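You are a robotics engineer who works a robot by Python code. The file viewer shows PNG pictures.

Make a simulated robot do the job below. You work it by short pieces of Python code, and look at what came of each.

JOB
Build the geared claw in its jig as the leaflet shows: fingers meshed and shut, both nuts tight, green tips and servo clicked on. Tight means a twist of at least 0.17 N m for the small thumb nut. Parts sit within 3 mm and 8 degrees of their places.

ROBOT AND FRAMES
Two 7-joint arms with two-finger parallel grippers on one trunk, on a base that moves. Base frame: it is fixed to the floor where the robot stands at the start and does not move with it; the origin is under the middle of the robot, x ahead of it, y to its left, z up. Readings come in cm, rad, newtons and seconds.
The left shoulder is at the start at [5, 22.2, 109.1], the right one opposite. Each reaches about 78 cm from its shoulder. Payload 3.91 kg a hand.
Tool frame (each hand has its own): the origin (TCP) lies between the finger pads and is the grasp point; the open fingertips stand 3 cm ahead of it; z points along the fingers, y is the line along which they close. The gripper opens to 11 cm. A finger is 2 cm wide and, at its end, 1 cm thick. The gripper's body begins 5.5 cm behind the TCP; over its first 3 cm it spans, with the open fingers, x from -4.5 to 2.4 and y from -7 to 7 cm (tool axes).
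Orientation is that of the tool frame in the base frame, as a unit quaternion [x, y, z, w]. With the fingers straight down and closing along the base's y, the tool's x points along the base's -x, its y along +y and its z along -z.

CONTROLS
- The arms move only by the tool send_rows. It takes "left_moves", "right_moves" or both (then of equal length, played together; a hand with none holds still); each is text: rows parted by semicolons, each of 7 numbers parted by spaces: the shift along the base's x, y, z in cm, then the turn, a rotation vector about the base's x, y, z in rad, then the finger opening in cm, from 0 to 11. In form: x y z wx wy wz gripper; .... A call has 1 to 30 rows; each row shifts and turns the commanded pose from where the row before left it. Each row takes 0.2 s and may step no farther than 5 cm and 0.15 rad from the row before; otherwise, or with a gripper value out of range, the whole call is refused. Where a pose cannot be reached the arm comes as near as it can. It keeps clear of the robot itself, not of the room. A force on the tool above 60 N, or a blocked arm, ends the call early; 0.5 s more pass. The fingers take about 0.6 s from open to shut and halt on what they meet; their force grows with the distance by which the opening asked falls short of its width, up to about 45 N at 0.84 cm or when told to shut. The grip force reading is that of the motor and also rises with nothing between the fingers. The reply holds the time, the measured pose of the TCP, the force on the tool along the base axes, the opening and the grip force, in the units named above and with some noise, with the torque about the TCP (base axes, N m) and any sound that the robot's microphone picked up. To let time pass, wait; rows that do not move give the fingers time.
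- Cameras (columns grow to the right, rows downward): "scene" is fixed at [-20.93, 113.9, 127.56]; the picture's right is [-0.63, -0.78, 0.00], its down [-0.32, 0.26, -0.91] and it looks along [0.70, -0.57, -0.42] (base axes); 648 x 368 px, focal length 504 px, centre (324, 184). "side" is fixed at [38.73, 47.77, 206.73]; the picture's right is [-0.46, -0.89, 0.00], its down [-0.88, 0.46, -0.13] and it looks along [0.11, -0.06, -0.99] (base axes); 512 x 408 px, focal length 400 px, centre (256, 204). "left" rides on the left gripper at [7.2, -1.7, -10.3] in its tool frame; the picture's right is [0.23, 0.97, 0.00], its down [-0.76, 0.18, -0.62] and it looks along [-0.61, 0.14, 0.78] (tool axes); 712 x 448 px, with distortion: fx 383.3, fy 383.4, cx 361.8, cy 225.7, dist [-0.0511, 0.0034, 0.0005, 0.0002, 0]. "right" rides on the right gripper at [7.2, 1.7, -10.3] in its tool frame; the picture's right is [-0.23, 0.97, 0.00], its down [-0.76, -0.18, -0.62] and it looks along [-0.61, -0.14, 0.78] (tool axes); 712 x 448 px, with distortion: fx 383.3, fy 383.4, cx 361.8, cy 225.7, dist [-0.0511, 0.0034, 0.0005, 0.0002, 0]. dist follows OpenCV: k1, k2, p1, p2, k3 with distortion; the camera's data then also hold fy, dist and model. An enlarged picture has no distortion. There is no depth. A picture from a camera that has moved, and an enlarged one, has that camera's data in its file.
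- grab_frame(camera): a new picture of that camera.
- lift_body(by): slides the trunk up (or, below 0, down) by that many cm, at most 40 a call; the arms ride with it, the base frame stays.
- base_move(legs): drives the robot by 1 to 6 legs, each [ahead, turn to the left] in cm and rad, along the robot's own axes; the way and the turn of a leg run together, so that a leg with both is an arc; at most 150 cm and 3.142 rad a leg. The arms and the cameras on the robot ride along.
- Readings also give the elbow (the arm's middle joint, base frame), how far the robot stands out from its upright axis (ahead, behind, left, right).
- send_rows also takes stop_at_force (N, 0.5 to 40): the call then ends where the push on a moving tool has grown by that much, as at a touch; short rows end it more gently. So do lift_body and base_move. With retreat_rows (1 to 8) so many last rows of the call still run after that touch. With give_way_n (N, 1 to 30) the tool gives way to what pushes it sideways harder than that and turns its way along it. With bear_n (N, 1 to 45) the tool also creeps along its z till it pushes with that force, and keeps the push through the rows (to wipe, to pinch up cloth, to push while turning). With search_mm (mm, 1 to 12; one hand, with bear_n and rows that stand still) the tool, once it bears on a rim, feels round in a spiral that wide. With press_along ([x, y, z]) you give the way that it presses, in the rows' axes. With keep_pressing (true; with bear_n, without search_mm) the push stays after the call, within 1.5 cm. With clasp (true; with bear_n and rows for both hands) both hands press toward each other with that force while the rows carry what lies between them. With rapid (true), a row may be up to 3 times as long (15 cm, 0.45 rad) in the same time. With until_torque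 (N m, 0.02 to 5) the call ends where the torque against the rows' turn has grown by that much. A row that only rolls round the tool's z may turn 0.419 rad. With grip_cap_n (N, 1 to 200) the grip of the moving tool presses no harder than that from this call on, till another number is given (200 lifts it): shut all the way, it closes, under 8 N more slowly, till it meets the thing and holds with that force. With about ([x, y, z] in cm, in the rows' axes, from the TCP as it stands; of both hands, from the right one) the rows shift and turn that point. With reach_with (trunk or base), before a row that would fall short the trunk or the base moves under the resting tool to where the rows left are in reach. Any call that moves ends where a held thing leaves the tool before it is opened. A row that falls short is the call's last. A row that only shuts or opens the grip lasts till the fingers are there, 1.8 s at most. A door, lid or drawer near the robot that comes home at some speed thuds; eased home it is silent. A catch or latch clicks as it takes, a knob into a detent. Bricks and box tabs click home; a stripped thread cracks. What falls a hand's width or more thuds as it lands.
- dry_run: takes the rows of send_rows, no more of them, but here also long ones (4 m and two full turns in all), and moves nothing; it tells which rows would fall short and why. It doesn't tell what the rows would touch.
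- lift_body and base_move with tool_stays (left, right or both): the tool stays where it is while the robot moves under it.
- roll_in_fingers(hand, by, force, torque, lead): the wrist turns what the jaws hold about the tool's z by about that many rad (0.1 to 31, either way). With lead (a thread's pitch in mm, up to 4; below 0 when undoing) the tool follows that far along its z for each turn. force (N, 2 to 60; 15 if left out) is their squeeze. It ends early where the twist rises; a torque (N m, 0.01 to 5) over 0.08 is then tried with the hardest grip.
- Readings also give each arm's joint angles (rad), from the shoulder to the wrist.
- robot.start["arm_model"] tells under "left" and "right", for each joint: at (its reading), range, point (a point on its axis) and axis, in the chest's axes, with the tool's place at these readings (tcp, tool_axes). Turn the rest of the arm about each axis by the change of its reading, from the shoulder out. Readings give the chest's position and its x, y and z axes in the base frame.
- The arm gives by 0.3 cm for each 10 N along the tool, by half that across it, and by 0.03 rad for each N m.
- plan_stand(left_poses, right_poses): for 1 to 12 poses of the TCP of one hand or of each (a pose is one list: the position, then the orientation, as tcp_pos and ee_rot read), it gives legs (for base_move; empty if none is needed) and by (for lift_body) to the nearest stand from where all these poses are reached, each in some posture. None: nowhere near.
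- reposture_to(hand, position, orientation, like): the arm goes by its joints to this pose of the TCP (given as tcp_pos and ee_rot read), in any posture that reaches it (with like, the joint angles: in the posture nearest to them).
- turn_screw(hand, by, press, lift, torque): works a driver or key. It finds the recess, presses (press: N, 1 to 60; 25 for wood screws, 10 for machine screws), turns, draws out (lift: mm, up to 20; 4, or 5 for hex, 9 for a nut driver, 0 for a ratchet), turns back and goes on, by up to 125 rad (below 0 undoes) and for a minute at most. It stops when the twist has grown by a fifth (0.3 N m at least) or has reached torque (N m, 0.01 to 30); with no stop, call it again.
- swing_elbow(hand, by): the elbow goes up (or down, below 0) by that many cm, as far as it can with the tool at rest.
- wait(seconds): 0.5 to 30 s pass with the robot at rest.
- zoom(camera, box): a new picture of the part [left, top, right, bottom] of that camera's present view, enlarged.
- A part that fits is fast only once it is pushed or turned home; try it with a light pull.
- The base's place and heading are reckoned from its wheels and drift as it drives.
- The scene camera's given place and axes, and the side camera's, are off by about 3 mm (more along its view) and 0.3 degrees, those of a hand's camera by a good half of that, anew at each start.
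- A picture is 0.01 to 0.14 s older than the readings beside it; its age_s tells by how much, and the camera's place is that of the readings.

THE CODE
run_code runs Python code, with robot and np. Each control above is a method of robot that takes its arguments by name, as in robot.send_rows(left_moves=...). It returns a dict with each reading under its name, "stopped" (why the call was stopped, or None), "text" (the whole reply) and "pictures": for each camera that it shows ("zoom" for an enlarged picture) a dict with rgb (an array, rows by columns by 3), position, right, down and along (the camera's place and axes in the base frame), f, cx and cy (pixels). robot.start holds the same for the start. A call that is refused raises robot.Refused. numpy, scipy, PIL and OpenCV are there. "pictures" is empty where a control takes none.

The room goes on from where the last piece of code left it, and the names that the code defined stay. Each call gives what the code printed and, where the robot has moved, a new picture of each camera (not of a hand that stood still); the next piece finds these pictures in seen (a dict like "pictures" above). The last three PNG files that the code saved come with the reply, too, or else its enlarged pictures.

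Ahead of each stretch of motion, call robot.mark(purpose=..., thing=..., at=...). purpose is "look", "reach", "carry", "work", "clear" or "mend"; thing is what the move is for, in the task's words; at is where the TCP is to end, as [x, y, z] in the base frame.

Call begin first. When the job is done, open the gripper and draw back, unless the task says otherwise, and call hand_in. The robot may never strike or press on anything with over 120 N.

Request:
begin()

```text
The code runs in /workdir/runs/start0.
time_s: 0.0
left_tcp_pos: [42.78, 36.38, 107.01]
left_ee_rot: [-0.001, 1.0, 0.0, 0.001]
left_force: [-0.2, 0.5, -0.1]
left_torque: [0.01, -0.01, -0.01]
left_grip_width: 11.0
left_finger_force: 0.1
left_joint angles: [-0.527, 2.189, 0.67, 1.599, 2.096, -1.599, 0.394]
left_elbow: [15.46, 45.83, 124.1]
right_tcp_pos: [40.25, -3.29, 107.76]
right_ee_rot: [0.0, 1.0, 0.0, 0.001]
right_force: [0.4, 0.0, -0.2]
right_torque: [-0.03, -0.03, -0.05]
right_grip_width: 11.02
right_finger_force: 0.1
right_joint angles: [1.787, 0.298, -1.255, 1.599, -1.337, 1.937, -1.763]
right_elbow: [33.21, -28.84, 115.9]
trunk travel left (down, up): [-33.3, 14.9]
robot x, y, heading: [0.17, -0.02, -0.002]
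stands out: [47.3, 29.3, 52.9, 35.6]
chest position: [0.03, -0.07, 109.17]
chest axes: [[1.0, 0.0, 0.0], [0.0, 1.0, 0.0], [0.0, 0.0, 1.0]]
at 0 s; pictures: scene, right, left, side
```

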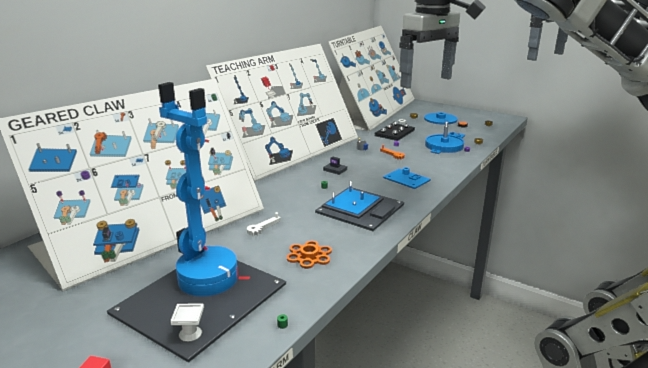

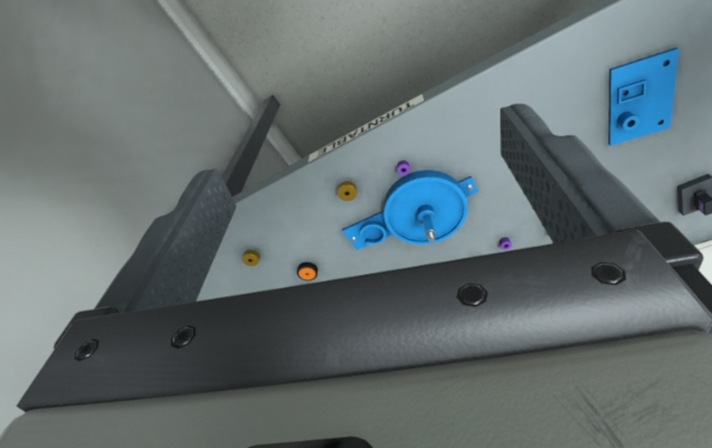

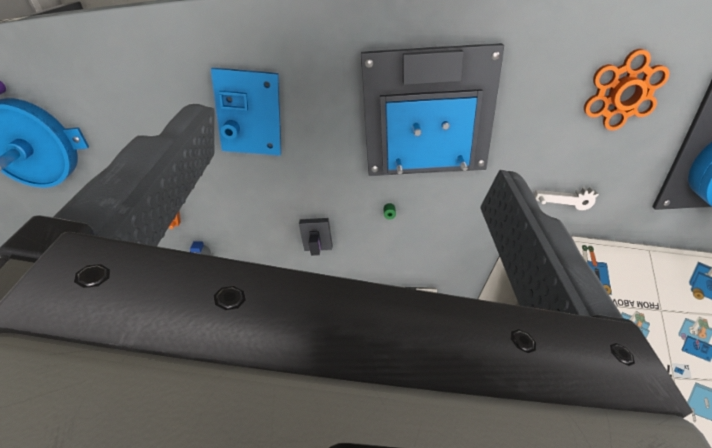

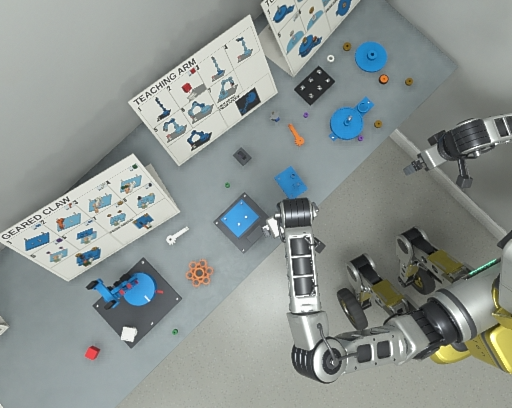

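```python
from PIL import Image
def Z(cam, box, name=None):
    r = robot.zoom(camera=cam, box=box)
    p = r['pictures']['zoom']
    if name: Image.fromarray(p['rgb']).save(name)
    return p
p=Z('scene',[0,80,140,200],'a.png'); print(p['rgb'].shape, {k:v for k,v in p.items() if k!='rgb'})
p=Z('scene',[110,70,250,190],'b.png')
p=Z('scene',[40,170,260,290],'c.png')
print(robot.start.keys())
print(robot.start['arm_model'])
```

```text
(368, 648, 3) {'position': array([-20.93, 113.9 , 127.56]), 'right': array([-0.6313, -0.7755,  0.    ]), 'down': array([-0.323 ,  0.263 , -0.9091]), 'along': array([ 0.705 , -0.5739, -0.4165]), 'f': 1546.9, 'cx': 993.6, 'cy': 318.9, 'age_s': 0.074}
dict_keys(['stopped', 'text', 'time_s', 'left_tcp_pos', 'left_ee_rot', 'left_force', 'left_torque', 'left_grip_width', 'left_finger_force', 'left_joint angles', 'left_elbow', 'right_tcp_pos', 'right_ee_rot', 'right_force', 'right_torque', 'right_grip_width', 'right_finger_force', 'right_joint angles', 'right_elbow', 'trunk travel left (down, up)', 'robot x, y, heading', 'stands out', 'chest position', 'chest axes', 'pictures', 'arm_model'])
{'left': {'at': [-0.52779, 2.18899, 0.67038, 1.59855, 2.09614, -1.59872, 0.3941], 'range': [[-1.15192, 2.96706], [-0.40143, 2.56563], [-2.56563, 2.56563], [0.03491, 2.51327], [-2.86234, 2.86234], [-2.00713, 2.00713], [-3.00197, 3.00197]], 'point': [[5.0, 15.78, 0.0], [5.0, 22.22, 0.0], [7.61, 29.5, 4.47], [15.55, 45.76, 14.99], [24.7, 43.84, 16.26], [42.78, 36.35, 16.83], [42.79, 36.35, 11.33]], 'axis': [[0.0, -1.0, 0.0], [0.864, 0.0, -0.5036], [-0.2919, -0.8149, -0.5007], [0.2153, 0.4541, -0.8645], [-0.9235, 0.3826, -0.029], [-0.3827, -0.9239, -0.0005], [-0.0011, -0.0001, 1.0]], 'slides': [False, False, False, False, False, False, False], 'tcp': [42.8, 36.35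, -2.17], 'tool_axes': [[-1.0, -0.0014, -0.0011], [-0.0014, 1.0, 0.0001], [0.0011, 0.0001, -1.0]]}, 'right': {'at': [1.78792, 0.29758, -1.25437, 1.59925, -1.33692, 1.93732, -1.76243], 'range': [[-1.15192, 2.96706], [-0.40143, 2.56563], [-2.56563, 2.56563], [0.03491, 2.51327], [-2.86234, 2.86234], [-2.00713, 2.00713], [-3.00197, 3.00197]], 'point': [[5.0, -15.78, 0.0], [5.0, -22.22, 0.0], [13.34, -24.84, 1.84], [33.19, -29.13, 6.86], [36.72, -21.22, 10.59], [40.21, -3.27, 17.6], [40.21, -3.27, 12.1]], 'axis': [[0.0, -1.0, 0.0], [0.2154, 0.0, -0.9765], [0.9336, -0.2932, 0.2059], [-0.2938, -0.2976, 0.9084], [0.1784, 0.9165, 0.358], [-0.9816, 0.191, 0.0002], [-0.0003, -0.0003, -1.0]], 'slides': [False, False, False, False, False, False, False], 'tcp': [40.21, -3.28, -1.4], 'tool_axes': [[-1.0, 0.0005, 0.0003], [0.0005, 1.0, -0.0003], [-0.0003, -0.0003, -1.0]]}}
at 0 s; pictures: a.png, b.png, c.png
```

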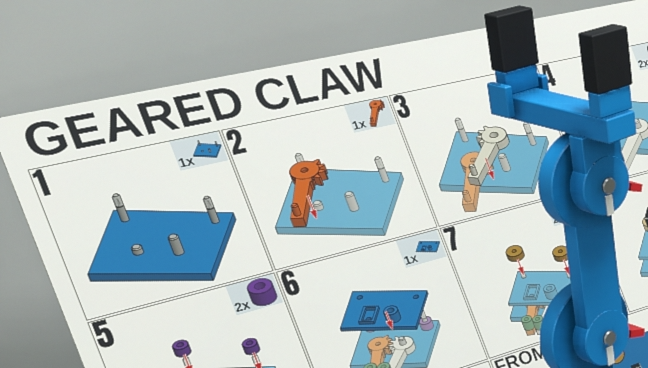

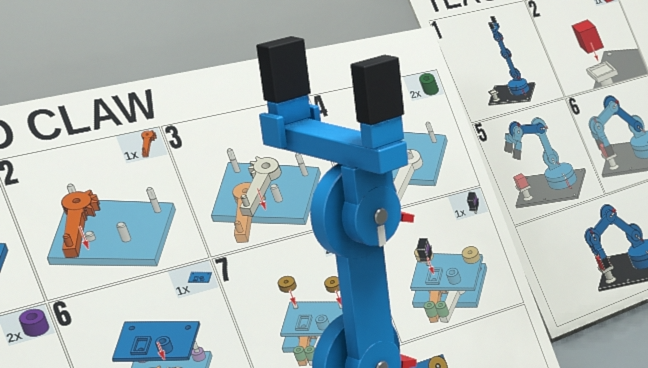

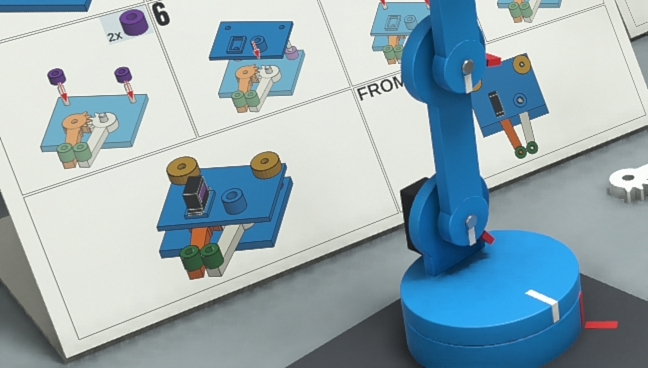

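```python
import cv2
def ZS(cam, boxes, name, cols=2):
    ims=[Z(cam,b)['rgb'] for b in boxes]
    while len(ims)%cols: ims.append(np.zeros_like(ims[0]))
    rows=[np.hstack(ims[i:i+cols]) for i in range(0,len(ims),cols)]
    Image.fromarray(np.vstack(rows)).save(name)
def bx(cx,cy,w,ar=368/648): return [cx-w/2,cy-w*ar/2,cx+w/2,cy+w*ar/2]
ZS('scene',[bx(52,155,80),bx(108,142,80),bx(162,130,80),bx(205,117,80)],'a.png')
ZS('scene',[bx(72,203,80),bx(126,188,80),bx(176,172,80),bx(222,158,80)],'b.png')
ZS('scene',[bx(116,243,90),bx(212,203,80)],'c.png')
```

```text
at 0 s; pictures: a.png, b.png, c.png
```

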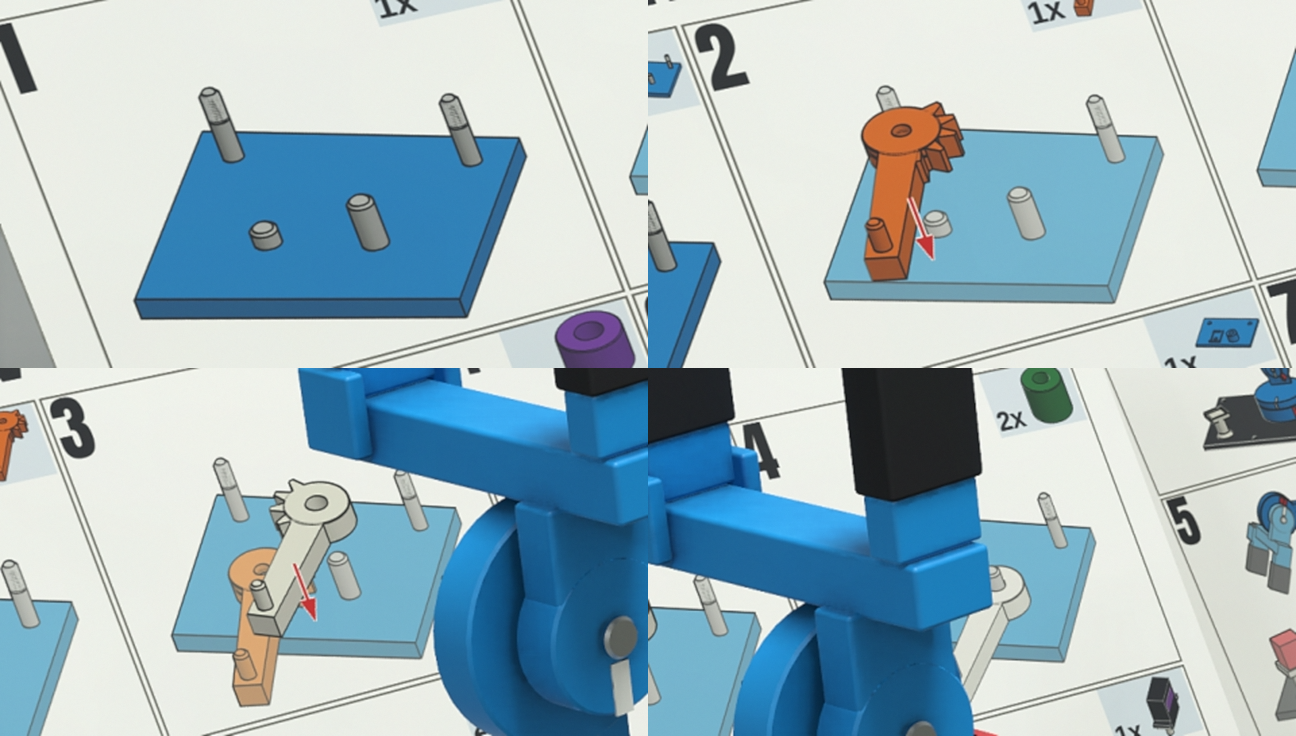

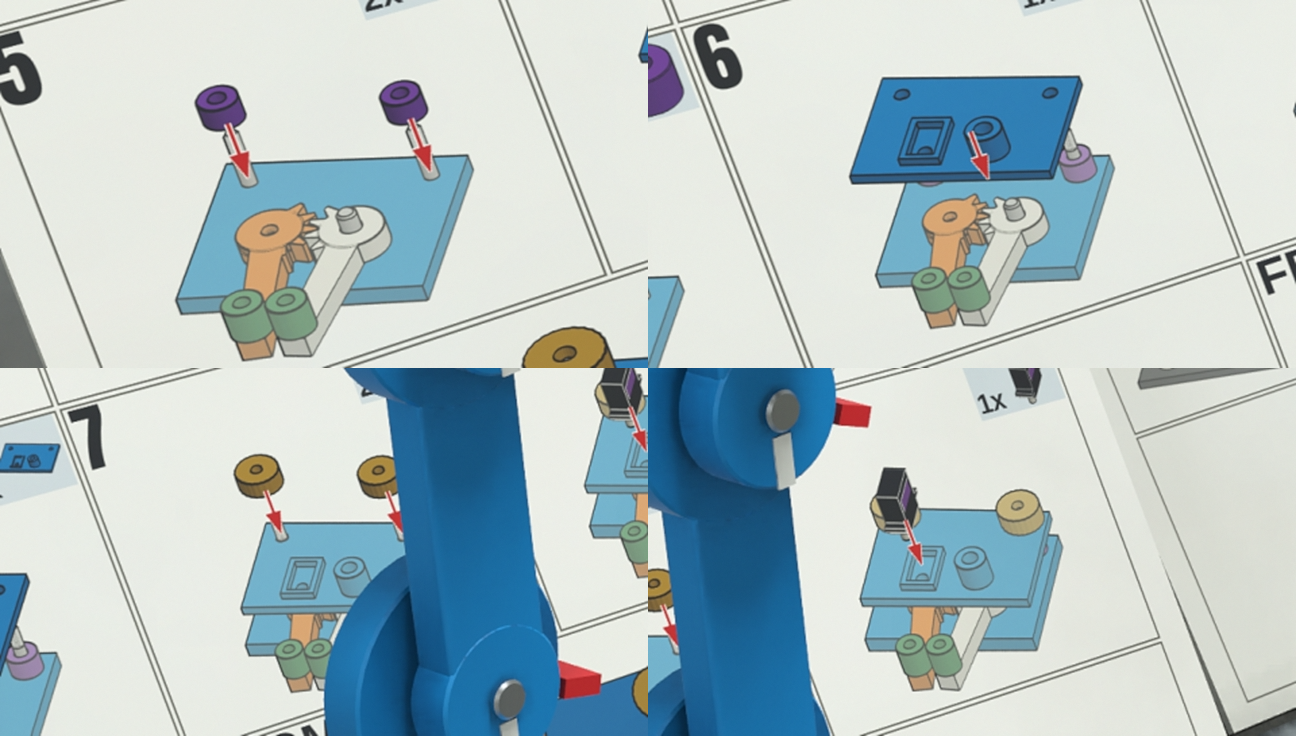

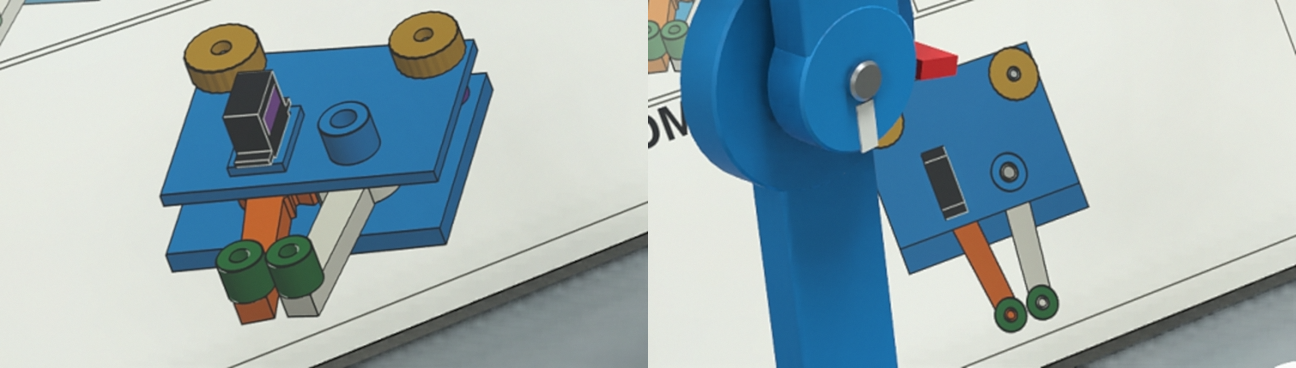

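```python
sb=lambda cx,cy,w: bx(cx,cy,w,408/512)
ZS('side',[sb(240,220,86),sb(290,165,86),sb(290,115,86),sb(350,120,86)],'a.png')
ZS('side',[sb(370,65,100),sb(190,250,86),sb(150,320,130),sb(230,170,60)],'b.png')
ZS('side',[sb(50,235,86),sb(120,195,86),sb(80,255,70),sb(140,218,60)],'c.png')
```

```text
at 0 s; pictures: a.png, b.png, c.png
```

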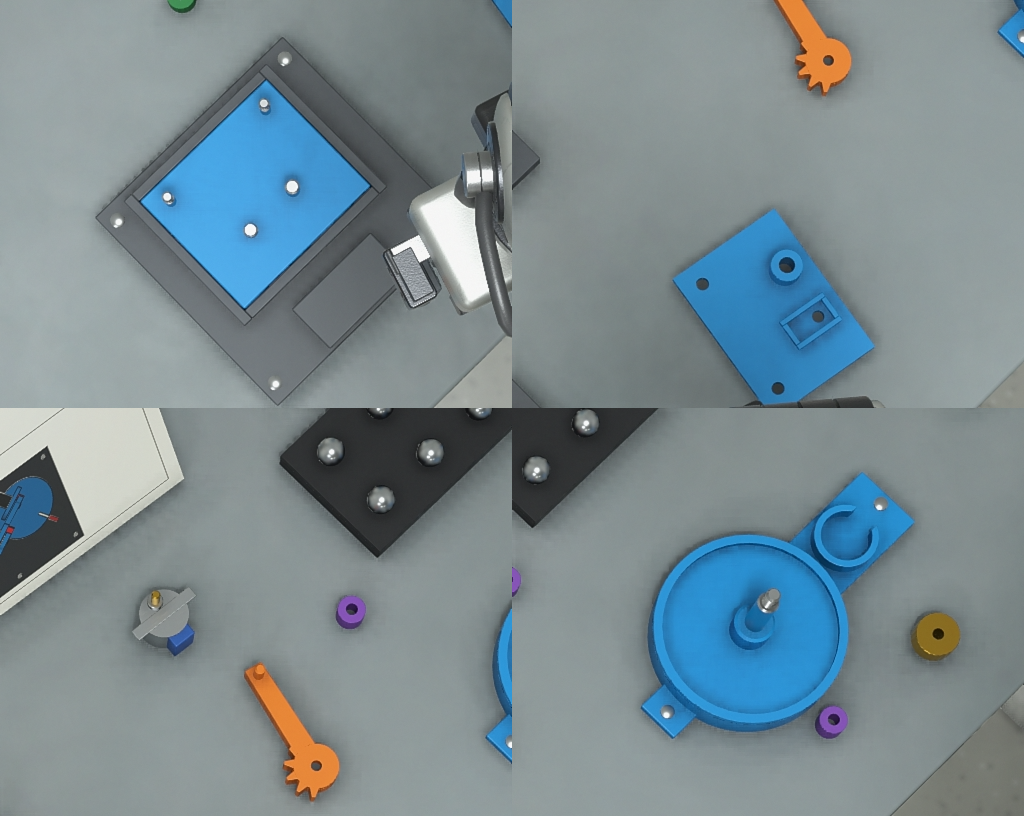

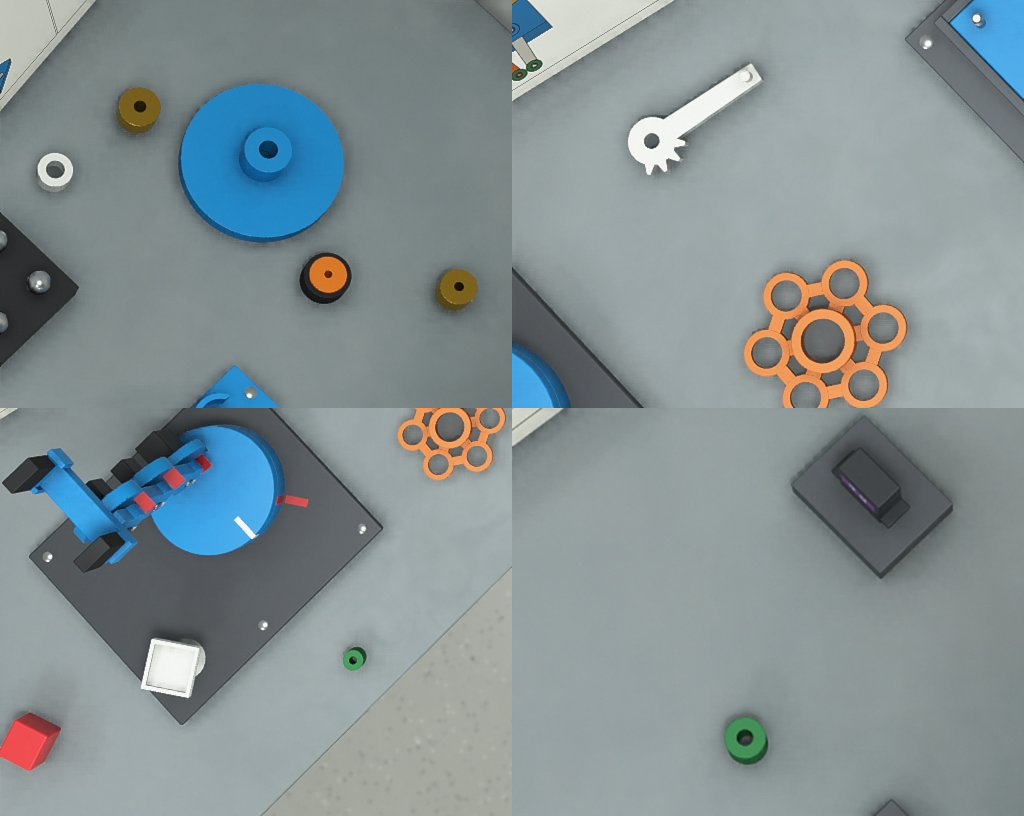

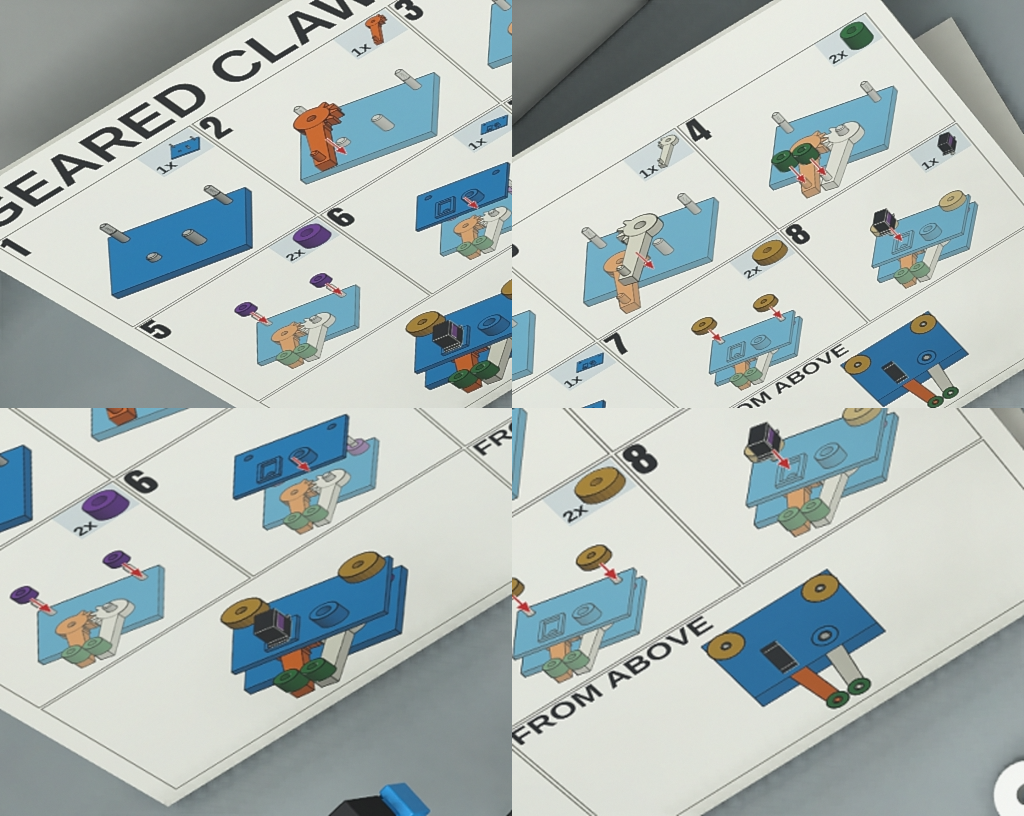

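```python
ZS('side',[sb(346,46,30),sb(409,81,30),sb(378,124,30),sb(361,138,30),sb(305,115,30),sb(331,58,30)],'a.png',3)
ZS('scene',[bx(365,55,100),bx(380,100,100),bx(440,130,110),bx(360,160,110)],'b.png')
hb=lambda cx,cy,w: bx(cx,cy,w,448/712)
ZS('left',[hb(432,135,130),hb(246,112,150),hb(315,232,80),hb(567,200,90)],'c.png')
```

```text
at 0 s; pictures: a.png, b.png, c.png
```

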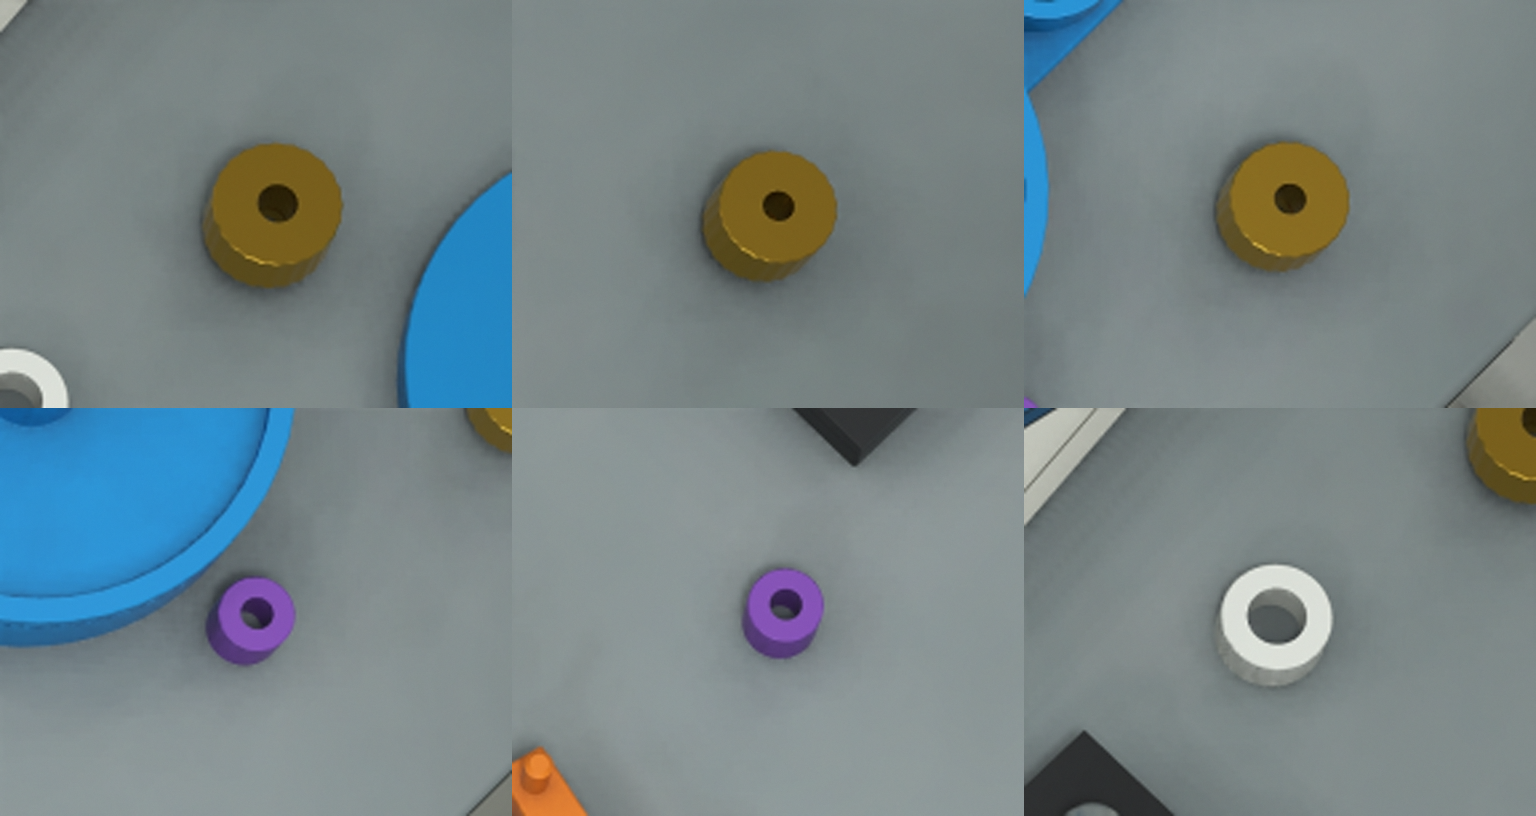

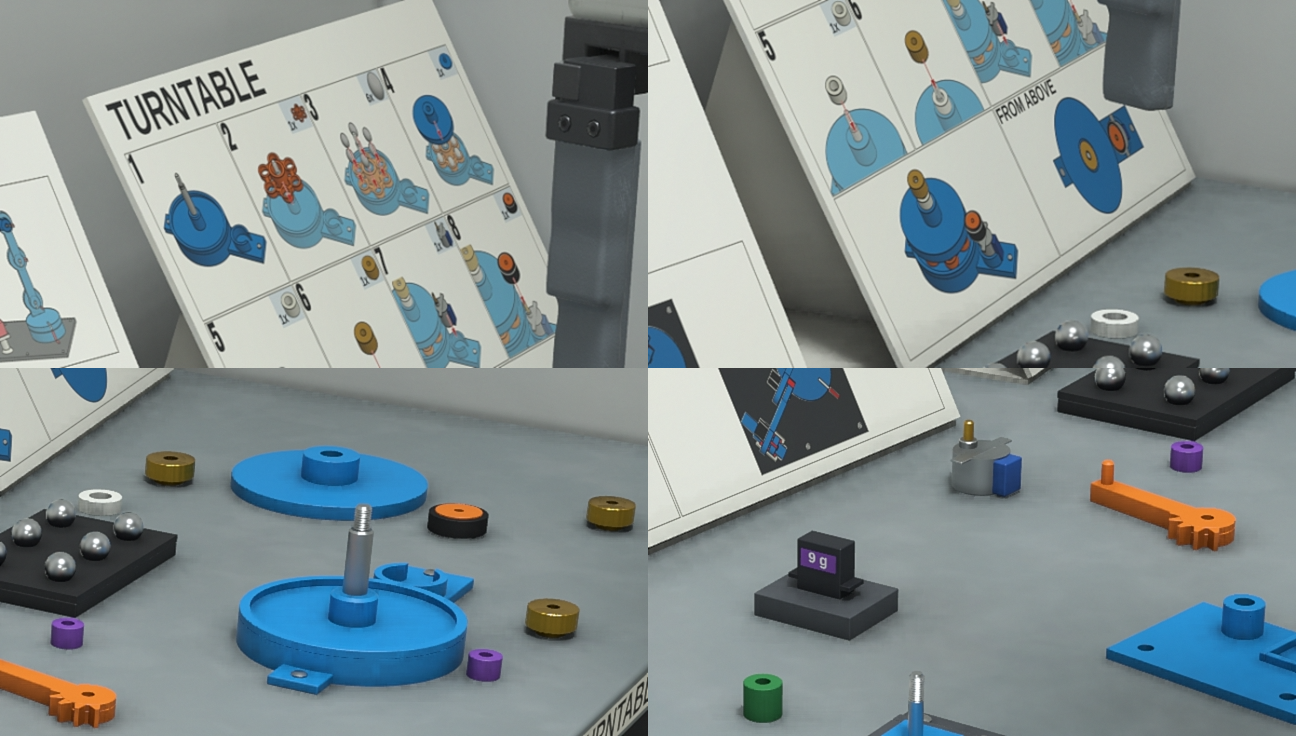

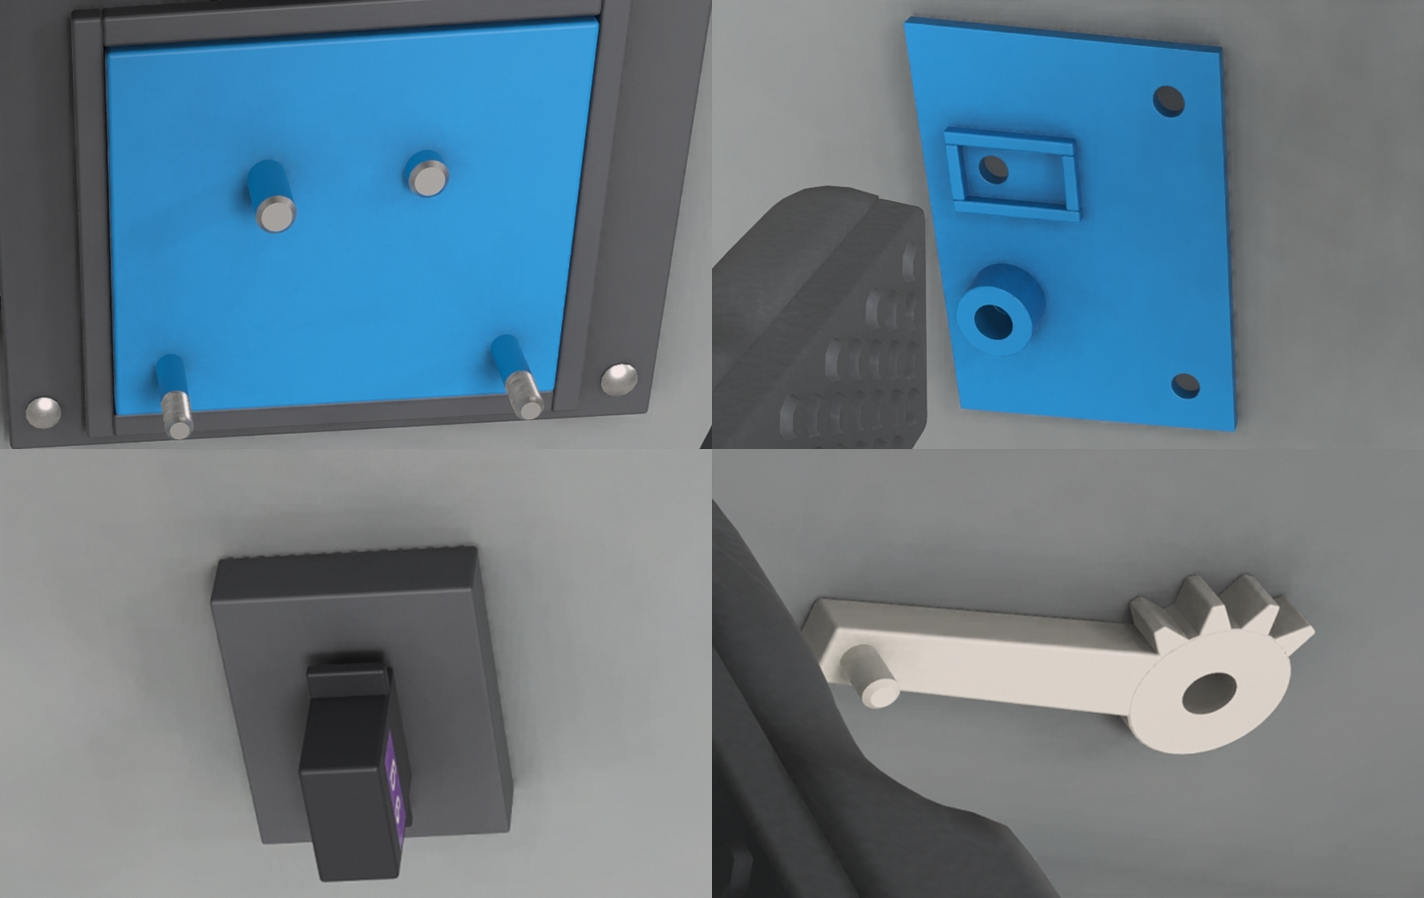

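```python
from scipy.spatial.transform import Rotation as Rot
from scipy.optimize import least_squares
np.set_printoptions(precision=3,suppress=True,linewidth=160)
def camR(p): return np.array([p['right'],p['down'],p['along']],float)
def ray(p,u,v):
    if 'dist' in p and p['dist'] is not None:
        K=np.array([[p['f'],0,p['cx']],[0,p.get('fy',p['f']),p['cy']],[0,0,1]])
        x,y=cv2.undistortPoints(np.array([[[u,v]]],float),K,np.array(p['dist'],float))[0,0]
    else: x,y=(u-p['cx'])/p['f'],(v-p['cy'])/p['f']
    d=camR(p).T@np.array([x,y,1.]); return np.array(p['position'],float),d/np.linalg.norm(d)
def proj(p,X):
    c=(np.asarray(X,float)-np.array(p['position']))@camR(p).T
    x=c[...,0]/c[...,2]; y=c[...,1]/c[...,2]
    if 'dist' in p and p['dist'] is not None:
        k1,k2,p1,p2,k3=p['dist']; r2=x*x+y*y; s=1+k1*r2+k2*r2*r2+k3*r2**3
        x,y=x*s+2*p1*x*y+p2*(r2+2*x*x), y*s+p1*(r2+2*y*y)+2*p2*x*y
    return np.stack([p['f']*x+p['cx'],p.get('fy',p['f'])*y+p['cy']],-1)
def onz(p,u,v,z):
    o,d=ray(p,u,v); return o+d*(z-o[2])/d[2]
def tri(rs):
    A=np.zeros((3,3));b=np.zeros(3)
    for o,d in rs:
        M=np.eye(3)-np.outer(d,d);A+=M;b+=M@o
    X=np.linalg.solve(A,b)
    return X,[round(float(np.linalg.norm(np.cross(X-o,d))),3) for o,d in rs]
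S0=robot.start['pictures']
for k in S0: print(k,{a:b for a,b in S0[k].items() if a!='rgb'})
J={}
J['scene']=Z('scene',bx(358,205,100),'a.png')
J['side']=Z('side',sb(240,220,80),'b.png')
J['left']=Z('left',hb(432,112,230),'c.png')
for k,n in zip(J,'abc'):
    Image.fromarray(cv2.resize(J[k]['rgb'],None,fx=2,fy=2,interpolation=cv2.INTER_CUBIC)).save(n+'.png')
    print(k,{a:b for a,b in J[k].items() if a!='rgb'})
```

```text
scene {'position': array([-20.93, 113.9 , 127.56]), 'right': array([-0.631, -0.775,  0.   ]), 'down': array([-0.323,  0.263, -0.909]), 'along': array([ 0.705, -0.574, -0.416]), 'f': 504.4, 'cx': 324.0, 'cy': 184.0, 'age_s': 0.074}
right {'position': array([ 32.94,  -1.63, 117.99]), 'right': array([0.228, 0.974, 0.   ]), 'down': array([ 0.761, -0.179,  0.623]), 'along': array([ 0.607, -0.142, -0.782]), 'f': 383.3, 'cx': 361.8, 'cy': 225.7, 'fy': 383.4, 'dist': array([-0.051,  0.003,  0.001,  0.   ,  0.   ]), 'model': 'radial', 'age_s': 0.041}
left {'position': array([ 35.31,  34.47, 117.32]), 'right': array([-0.23 ,  0.973,  0.001]), 'down': array([0.76 , 0.179, 0.624]), 'along': array([ 0.608,  0.144, -0.781]), 'f': 383.3, 'cx': 361.8, 'cy': 225.7, 'fy': 383.4, 'dist': array([-0.051,  0.003,  0.001,  0.   ,  0.   ]), 'model': 'radial', 'age_s': 0.034}
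side {'position': array([ 38.73,  47.77, 206.73]), 'right': array([-0.459, -0.888,  0.   ]), 'down': array([-0.881,  0.456, -0.128]), 'along': array([ 0.114, -0.059, -0.992]), 'f': 399.9, 'cx': 256.0, 'cy': 204.0, 'age_s': 0.114}
scene {'position': array([-20.93, 113.9 , 127.56]), 'right': array([-0.631, -0.775,  0.   ]), 'down': array([-0.323,  0.263, -0.909]), 'along': array([ 0.705, -0.574, -0.416]), 'f': 3268.2, 'cx': 103.7, 'cy': 47.9, 'age_s': 0.074}
side {'position': array([ 38.73,  47.77, 206.73]), 'right': array([-0.459, -0.888,  0.   ]), 'down': array([-0.881,  0.456, -0.128]), 'along': array([ 0.114, -0.059, -0.992]), 'f': 2557.2, 'cx': 358.3, 'cy': 101.7, 'age_s': 0.114}
left {'position': array([ 35.31,  34.47, 117.32]), 'right': array([-0.23 ,  0.973,  0.001]), 'down': array([0.76 , 0.179, 0.624]), 'along': array([ 0.608,  0.144, -0.781]), 'f': 1151.3, 'cx': 139.0, 'cy': 573.2, 'age_s': 0.034}
at 0 s; pictures: a.png, b.png, c.png
```

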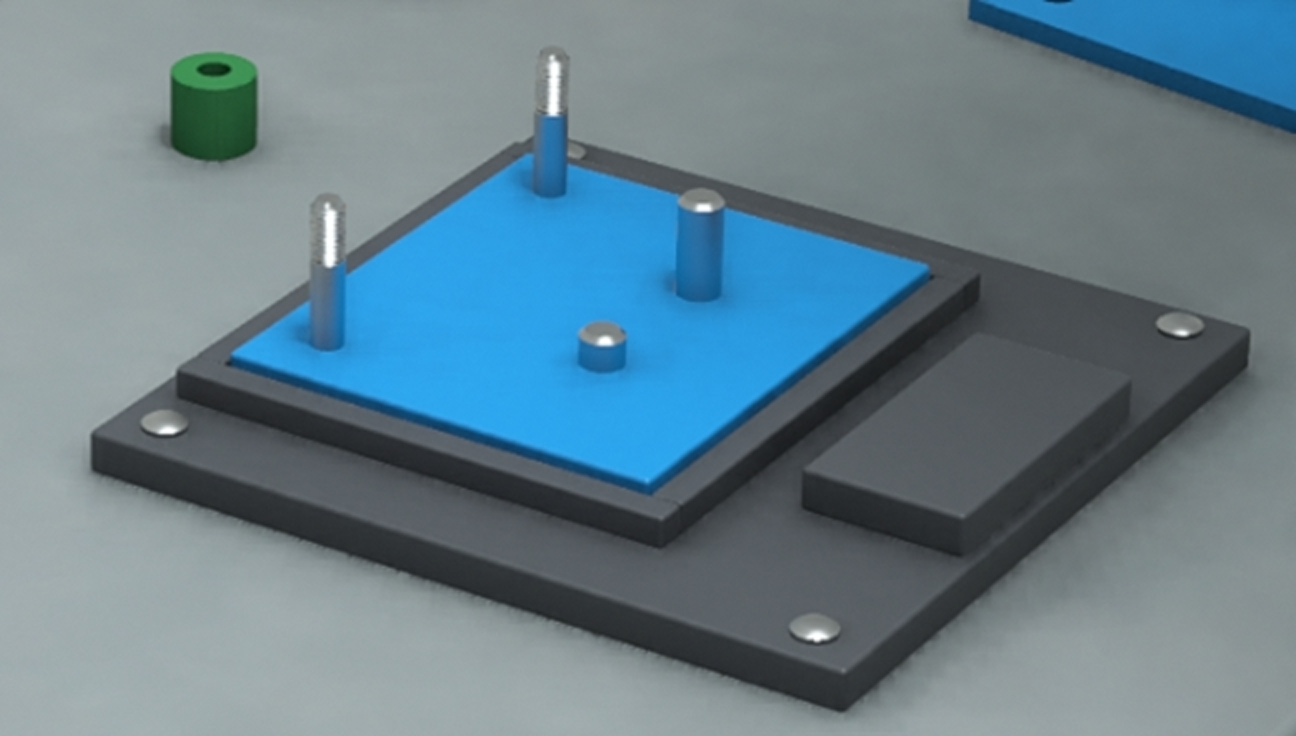

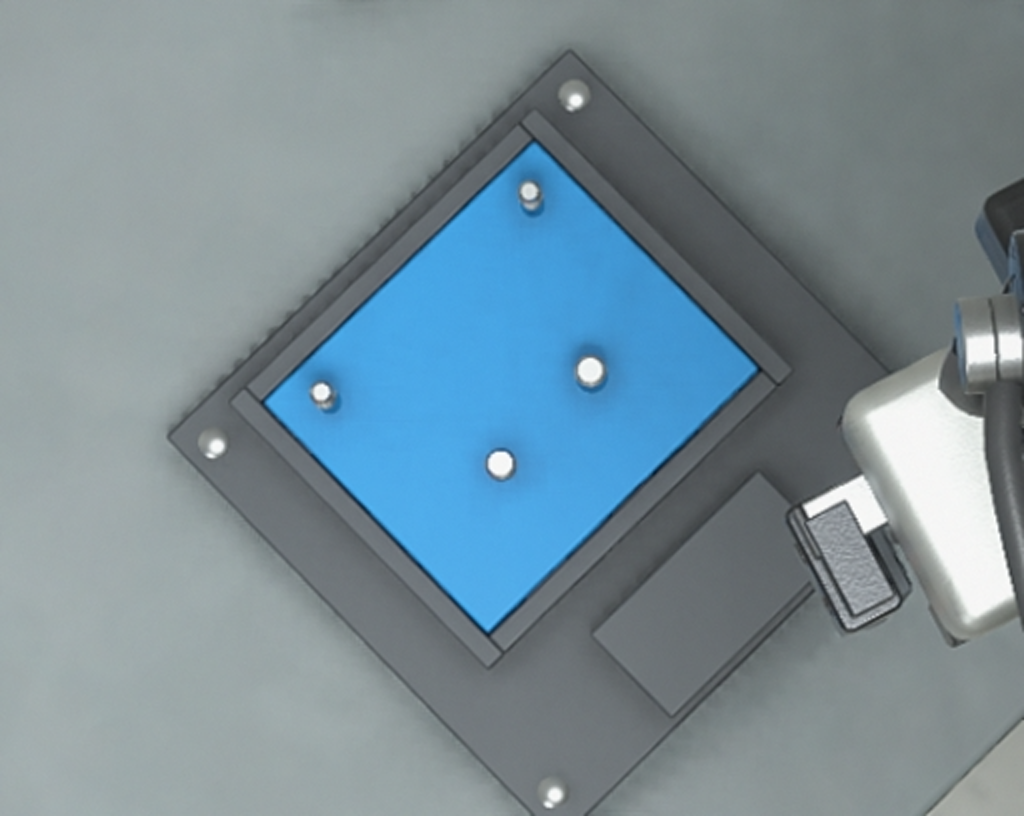

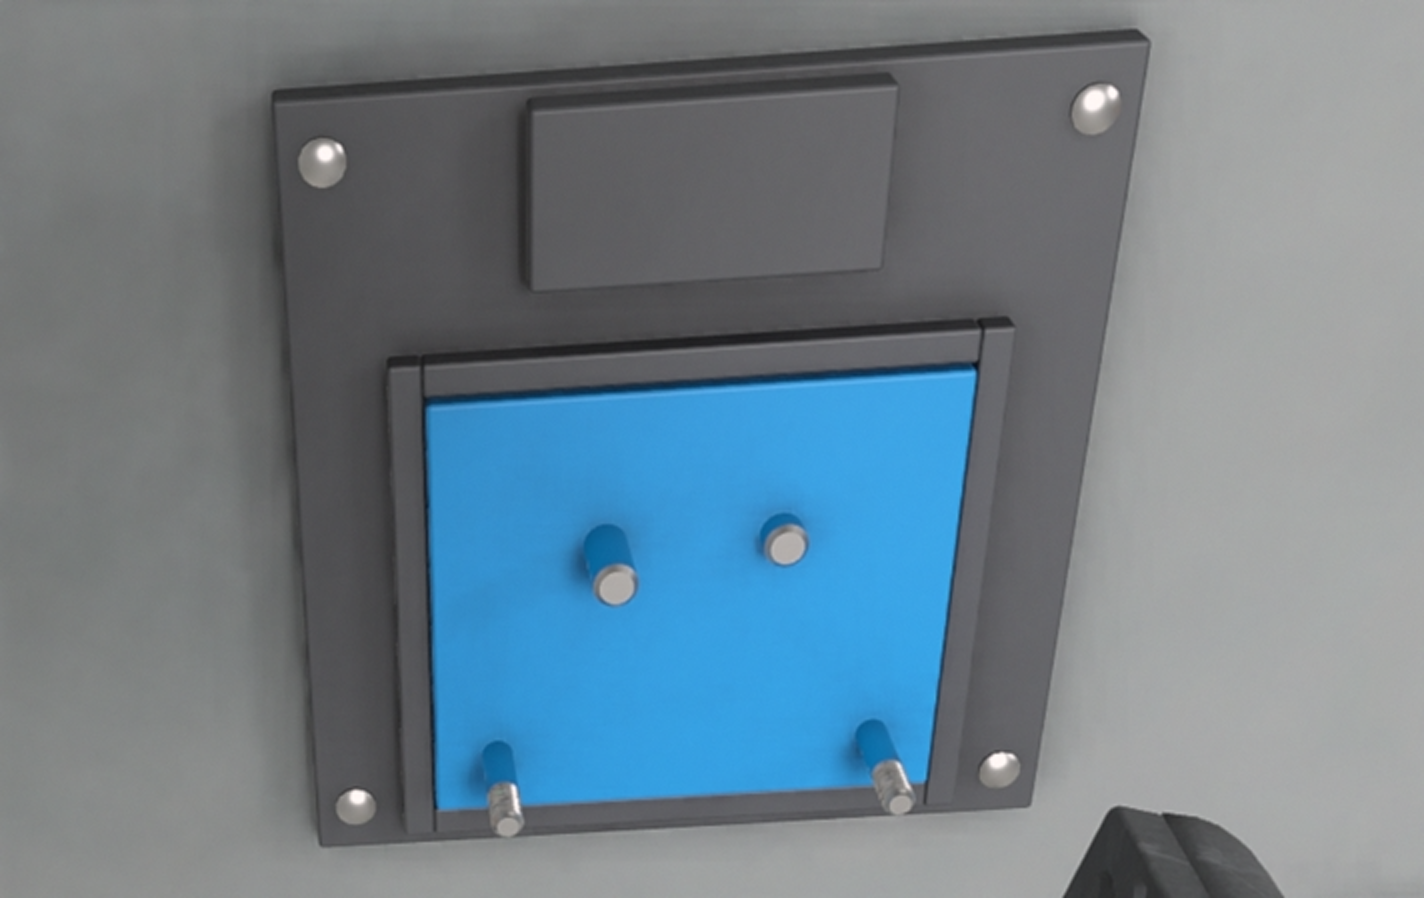

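```python
F={'studL':dict(scene=(328,197),side=(321,391),left=(899,803)),
'studR':dict(scene=(553,50),side=(529,190),left=(508,826)),
'pinS':dict(scene=(602,329),side=(500,464),left=(787,545)),
'pinT':dict(scene=(701,196),side=(590,371),left=(616,586)),
'pBL':dict(scene=(230,356),side=(264,402),left=(927,783)),
'pBR':dict(side=(534,141),left=(437,809)),
'pFL':dict(scene=(649,484),side=(489,632),left=(975,371)),
'pFR':dict(scene=(930,267),side=(758,369),left=(427,406)),
'jBL':dict(scene=(92,433),side=(167,436),left=(1031,806)),
'jBR':dict(side=(570,50),left=(320,846)),
'jFL':dict(scene=(843,672),left=(1150,42)),
'jFR':dict(scene=(1250,329),left=(273,103)),
'jFLb':dict(scene=(843,711),left=(1138,29)),
'rest1':dict(scene=(803,473),side=(593,635),left=(883,267)),
'rest2':dict(scene=(962,519),side=(672,716),left=(898,86)),
}
OBS=[]
for k,o in F.items():
    print(k,*tri([ray(J[c],u/2,v/2) for c,(u,v) in o.items()]))
    for c,(u,v) in o.items(): OBS.append((k,c,J[c],u/2,v/2))
```

```text
studL [53.503 50.747 80.809] [0.177, 0.386, 0.375]
studR [55.559 43.917 80.866] [0.137, 0.375, 0.352]
pinS [50.058 47.645 78.745] [0.159, 0.385, 0.387]
pinT [50.98  44.604 79.956] [0.136, 0.381, 0.374]
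pBL [54.256 52.246 78.08 ] [0.146, 0.364, 0.331]
pBR [57.325 43.253 77.041] [0.282, 0.282]
pFL [46.523 49.837 78.054] [0.138, 0.363, 0.348]
pFR [49.256 40.79  78.147] [0.091, 0.365, 0.349]
jBL [54.689 54.843 77.288] [0.169, 0.37, 0.345]
jBR [59.084 41.303 76.404] [0.296, 0.296]
jFL [41.229 50.418 77.221] [0.16, 0.16]
jFR [45.322 36.821 77.294] [0.109, 0.109]
jFLb [41.195 50.408 76.538] [0.164, 0.164]
rest1 [45.257 47.592 78.037] [0.131, 0.325, 0.331]
rest2 [42.539 46.731 78.043] [0.125, 0.351, 0.345]
at 0 s; pictures: none, as the robot has not moved
```

```python
P={}
def ZM(items,name,cols=2,cell=(712,448)):
    ims=[]
    for key,cam,b in items:
        P[key]=Z(cam,b); P[key]['cam']=cam
        im=np.zeros((cell[1],cell[0],3),np.uint8); r=P[key]['rgb']; im[:r.shape[0],:r.shape[1]]=r
        cv2.putText(im,key,(5,15),0,0.5,(255,255,0),1); ims.append(im)
    for i,(key,_,_) in enumerate(items): P[key]['off']=((i%cols)*cell[0],(i//cols)*cell[1])
    while len(ims)%cols: ims.append(np.zeros_like(ims[0]))
    Image.fromarray(np.vstack([np.hstack(ims[i:i+cols]) for i in range(0,len(ims),cols)])).save(name)
ZM([('or_sc','scene',bx(392,152,44)),('or_si','side',sb(296,134,40)),('wh_sc','scene',bx(264,224,56)),('wh_si','side',sb(178,235,40))],'a.png')
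ZM([('cv_sc','scene',bx(407,177,64)),('cv_si','side',sb(291,183,46)),('sv_sc','scene',bx(335,165,44)),('sv_si','side',sb(242,156,28))],'b.png')
ZM([('tt_sc','scene',bx(455,135,100)),('tt_si','side',sb(360,110,125)),('tt_r','right',hb(380,225,300)),('cv_l','left',hb(280,160,320))],'c.png')
```

```text
Traceback (most recent call last):
  File "code7", line 14, in <module>
    ZM([('tt_sc','scene',bx(455,135,100)),('tt_si','side',sb(360,110,125)),('tt_r','right',hb(380,225,300)),('cv_l','left',hb(280,160,320))],'c.png')
    ~~^^^^^^^^^^^^^^^^^^^^^^^^^^^^^^^^^^^^^^^^^^^^^^^^^^^^^^^^^^^^^^^^^^^^^^^^^^^^^^^^^^^^^^^^^^^^^^^^^^^^^^^^^^^^^^^^^^^^^^^^^^^^^^^^^^^^^^^^^^^^^^^
  File "code7", line 7, in ZM
    im=np.zeros((cell[1],cell[0],3),np.uint8); r=P[key]['rgb']; im[:r.shape[0],:r.shape[1]]=r
                                                                ~~^^^^^^^^^^^^^^^^^^^^^^^^^
ValueError: could not broadcast input array from shape (449,712,3) into shape (448,712,3)
at 0 s; pictures: a.png, b.png
```

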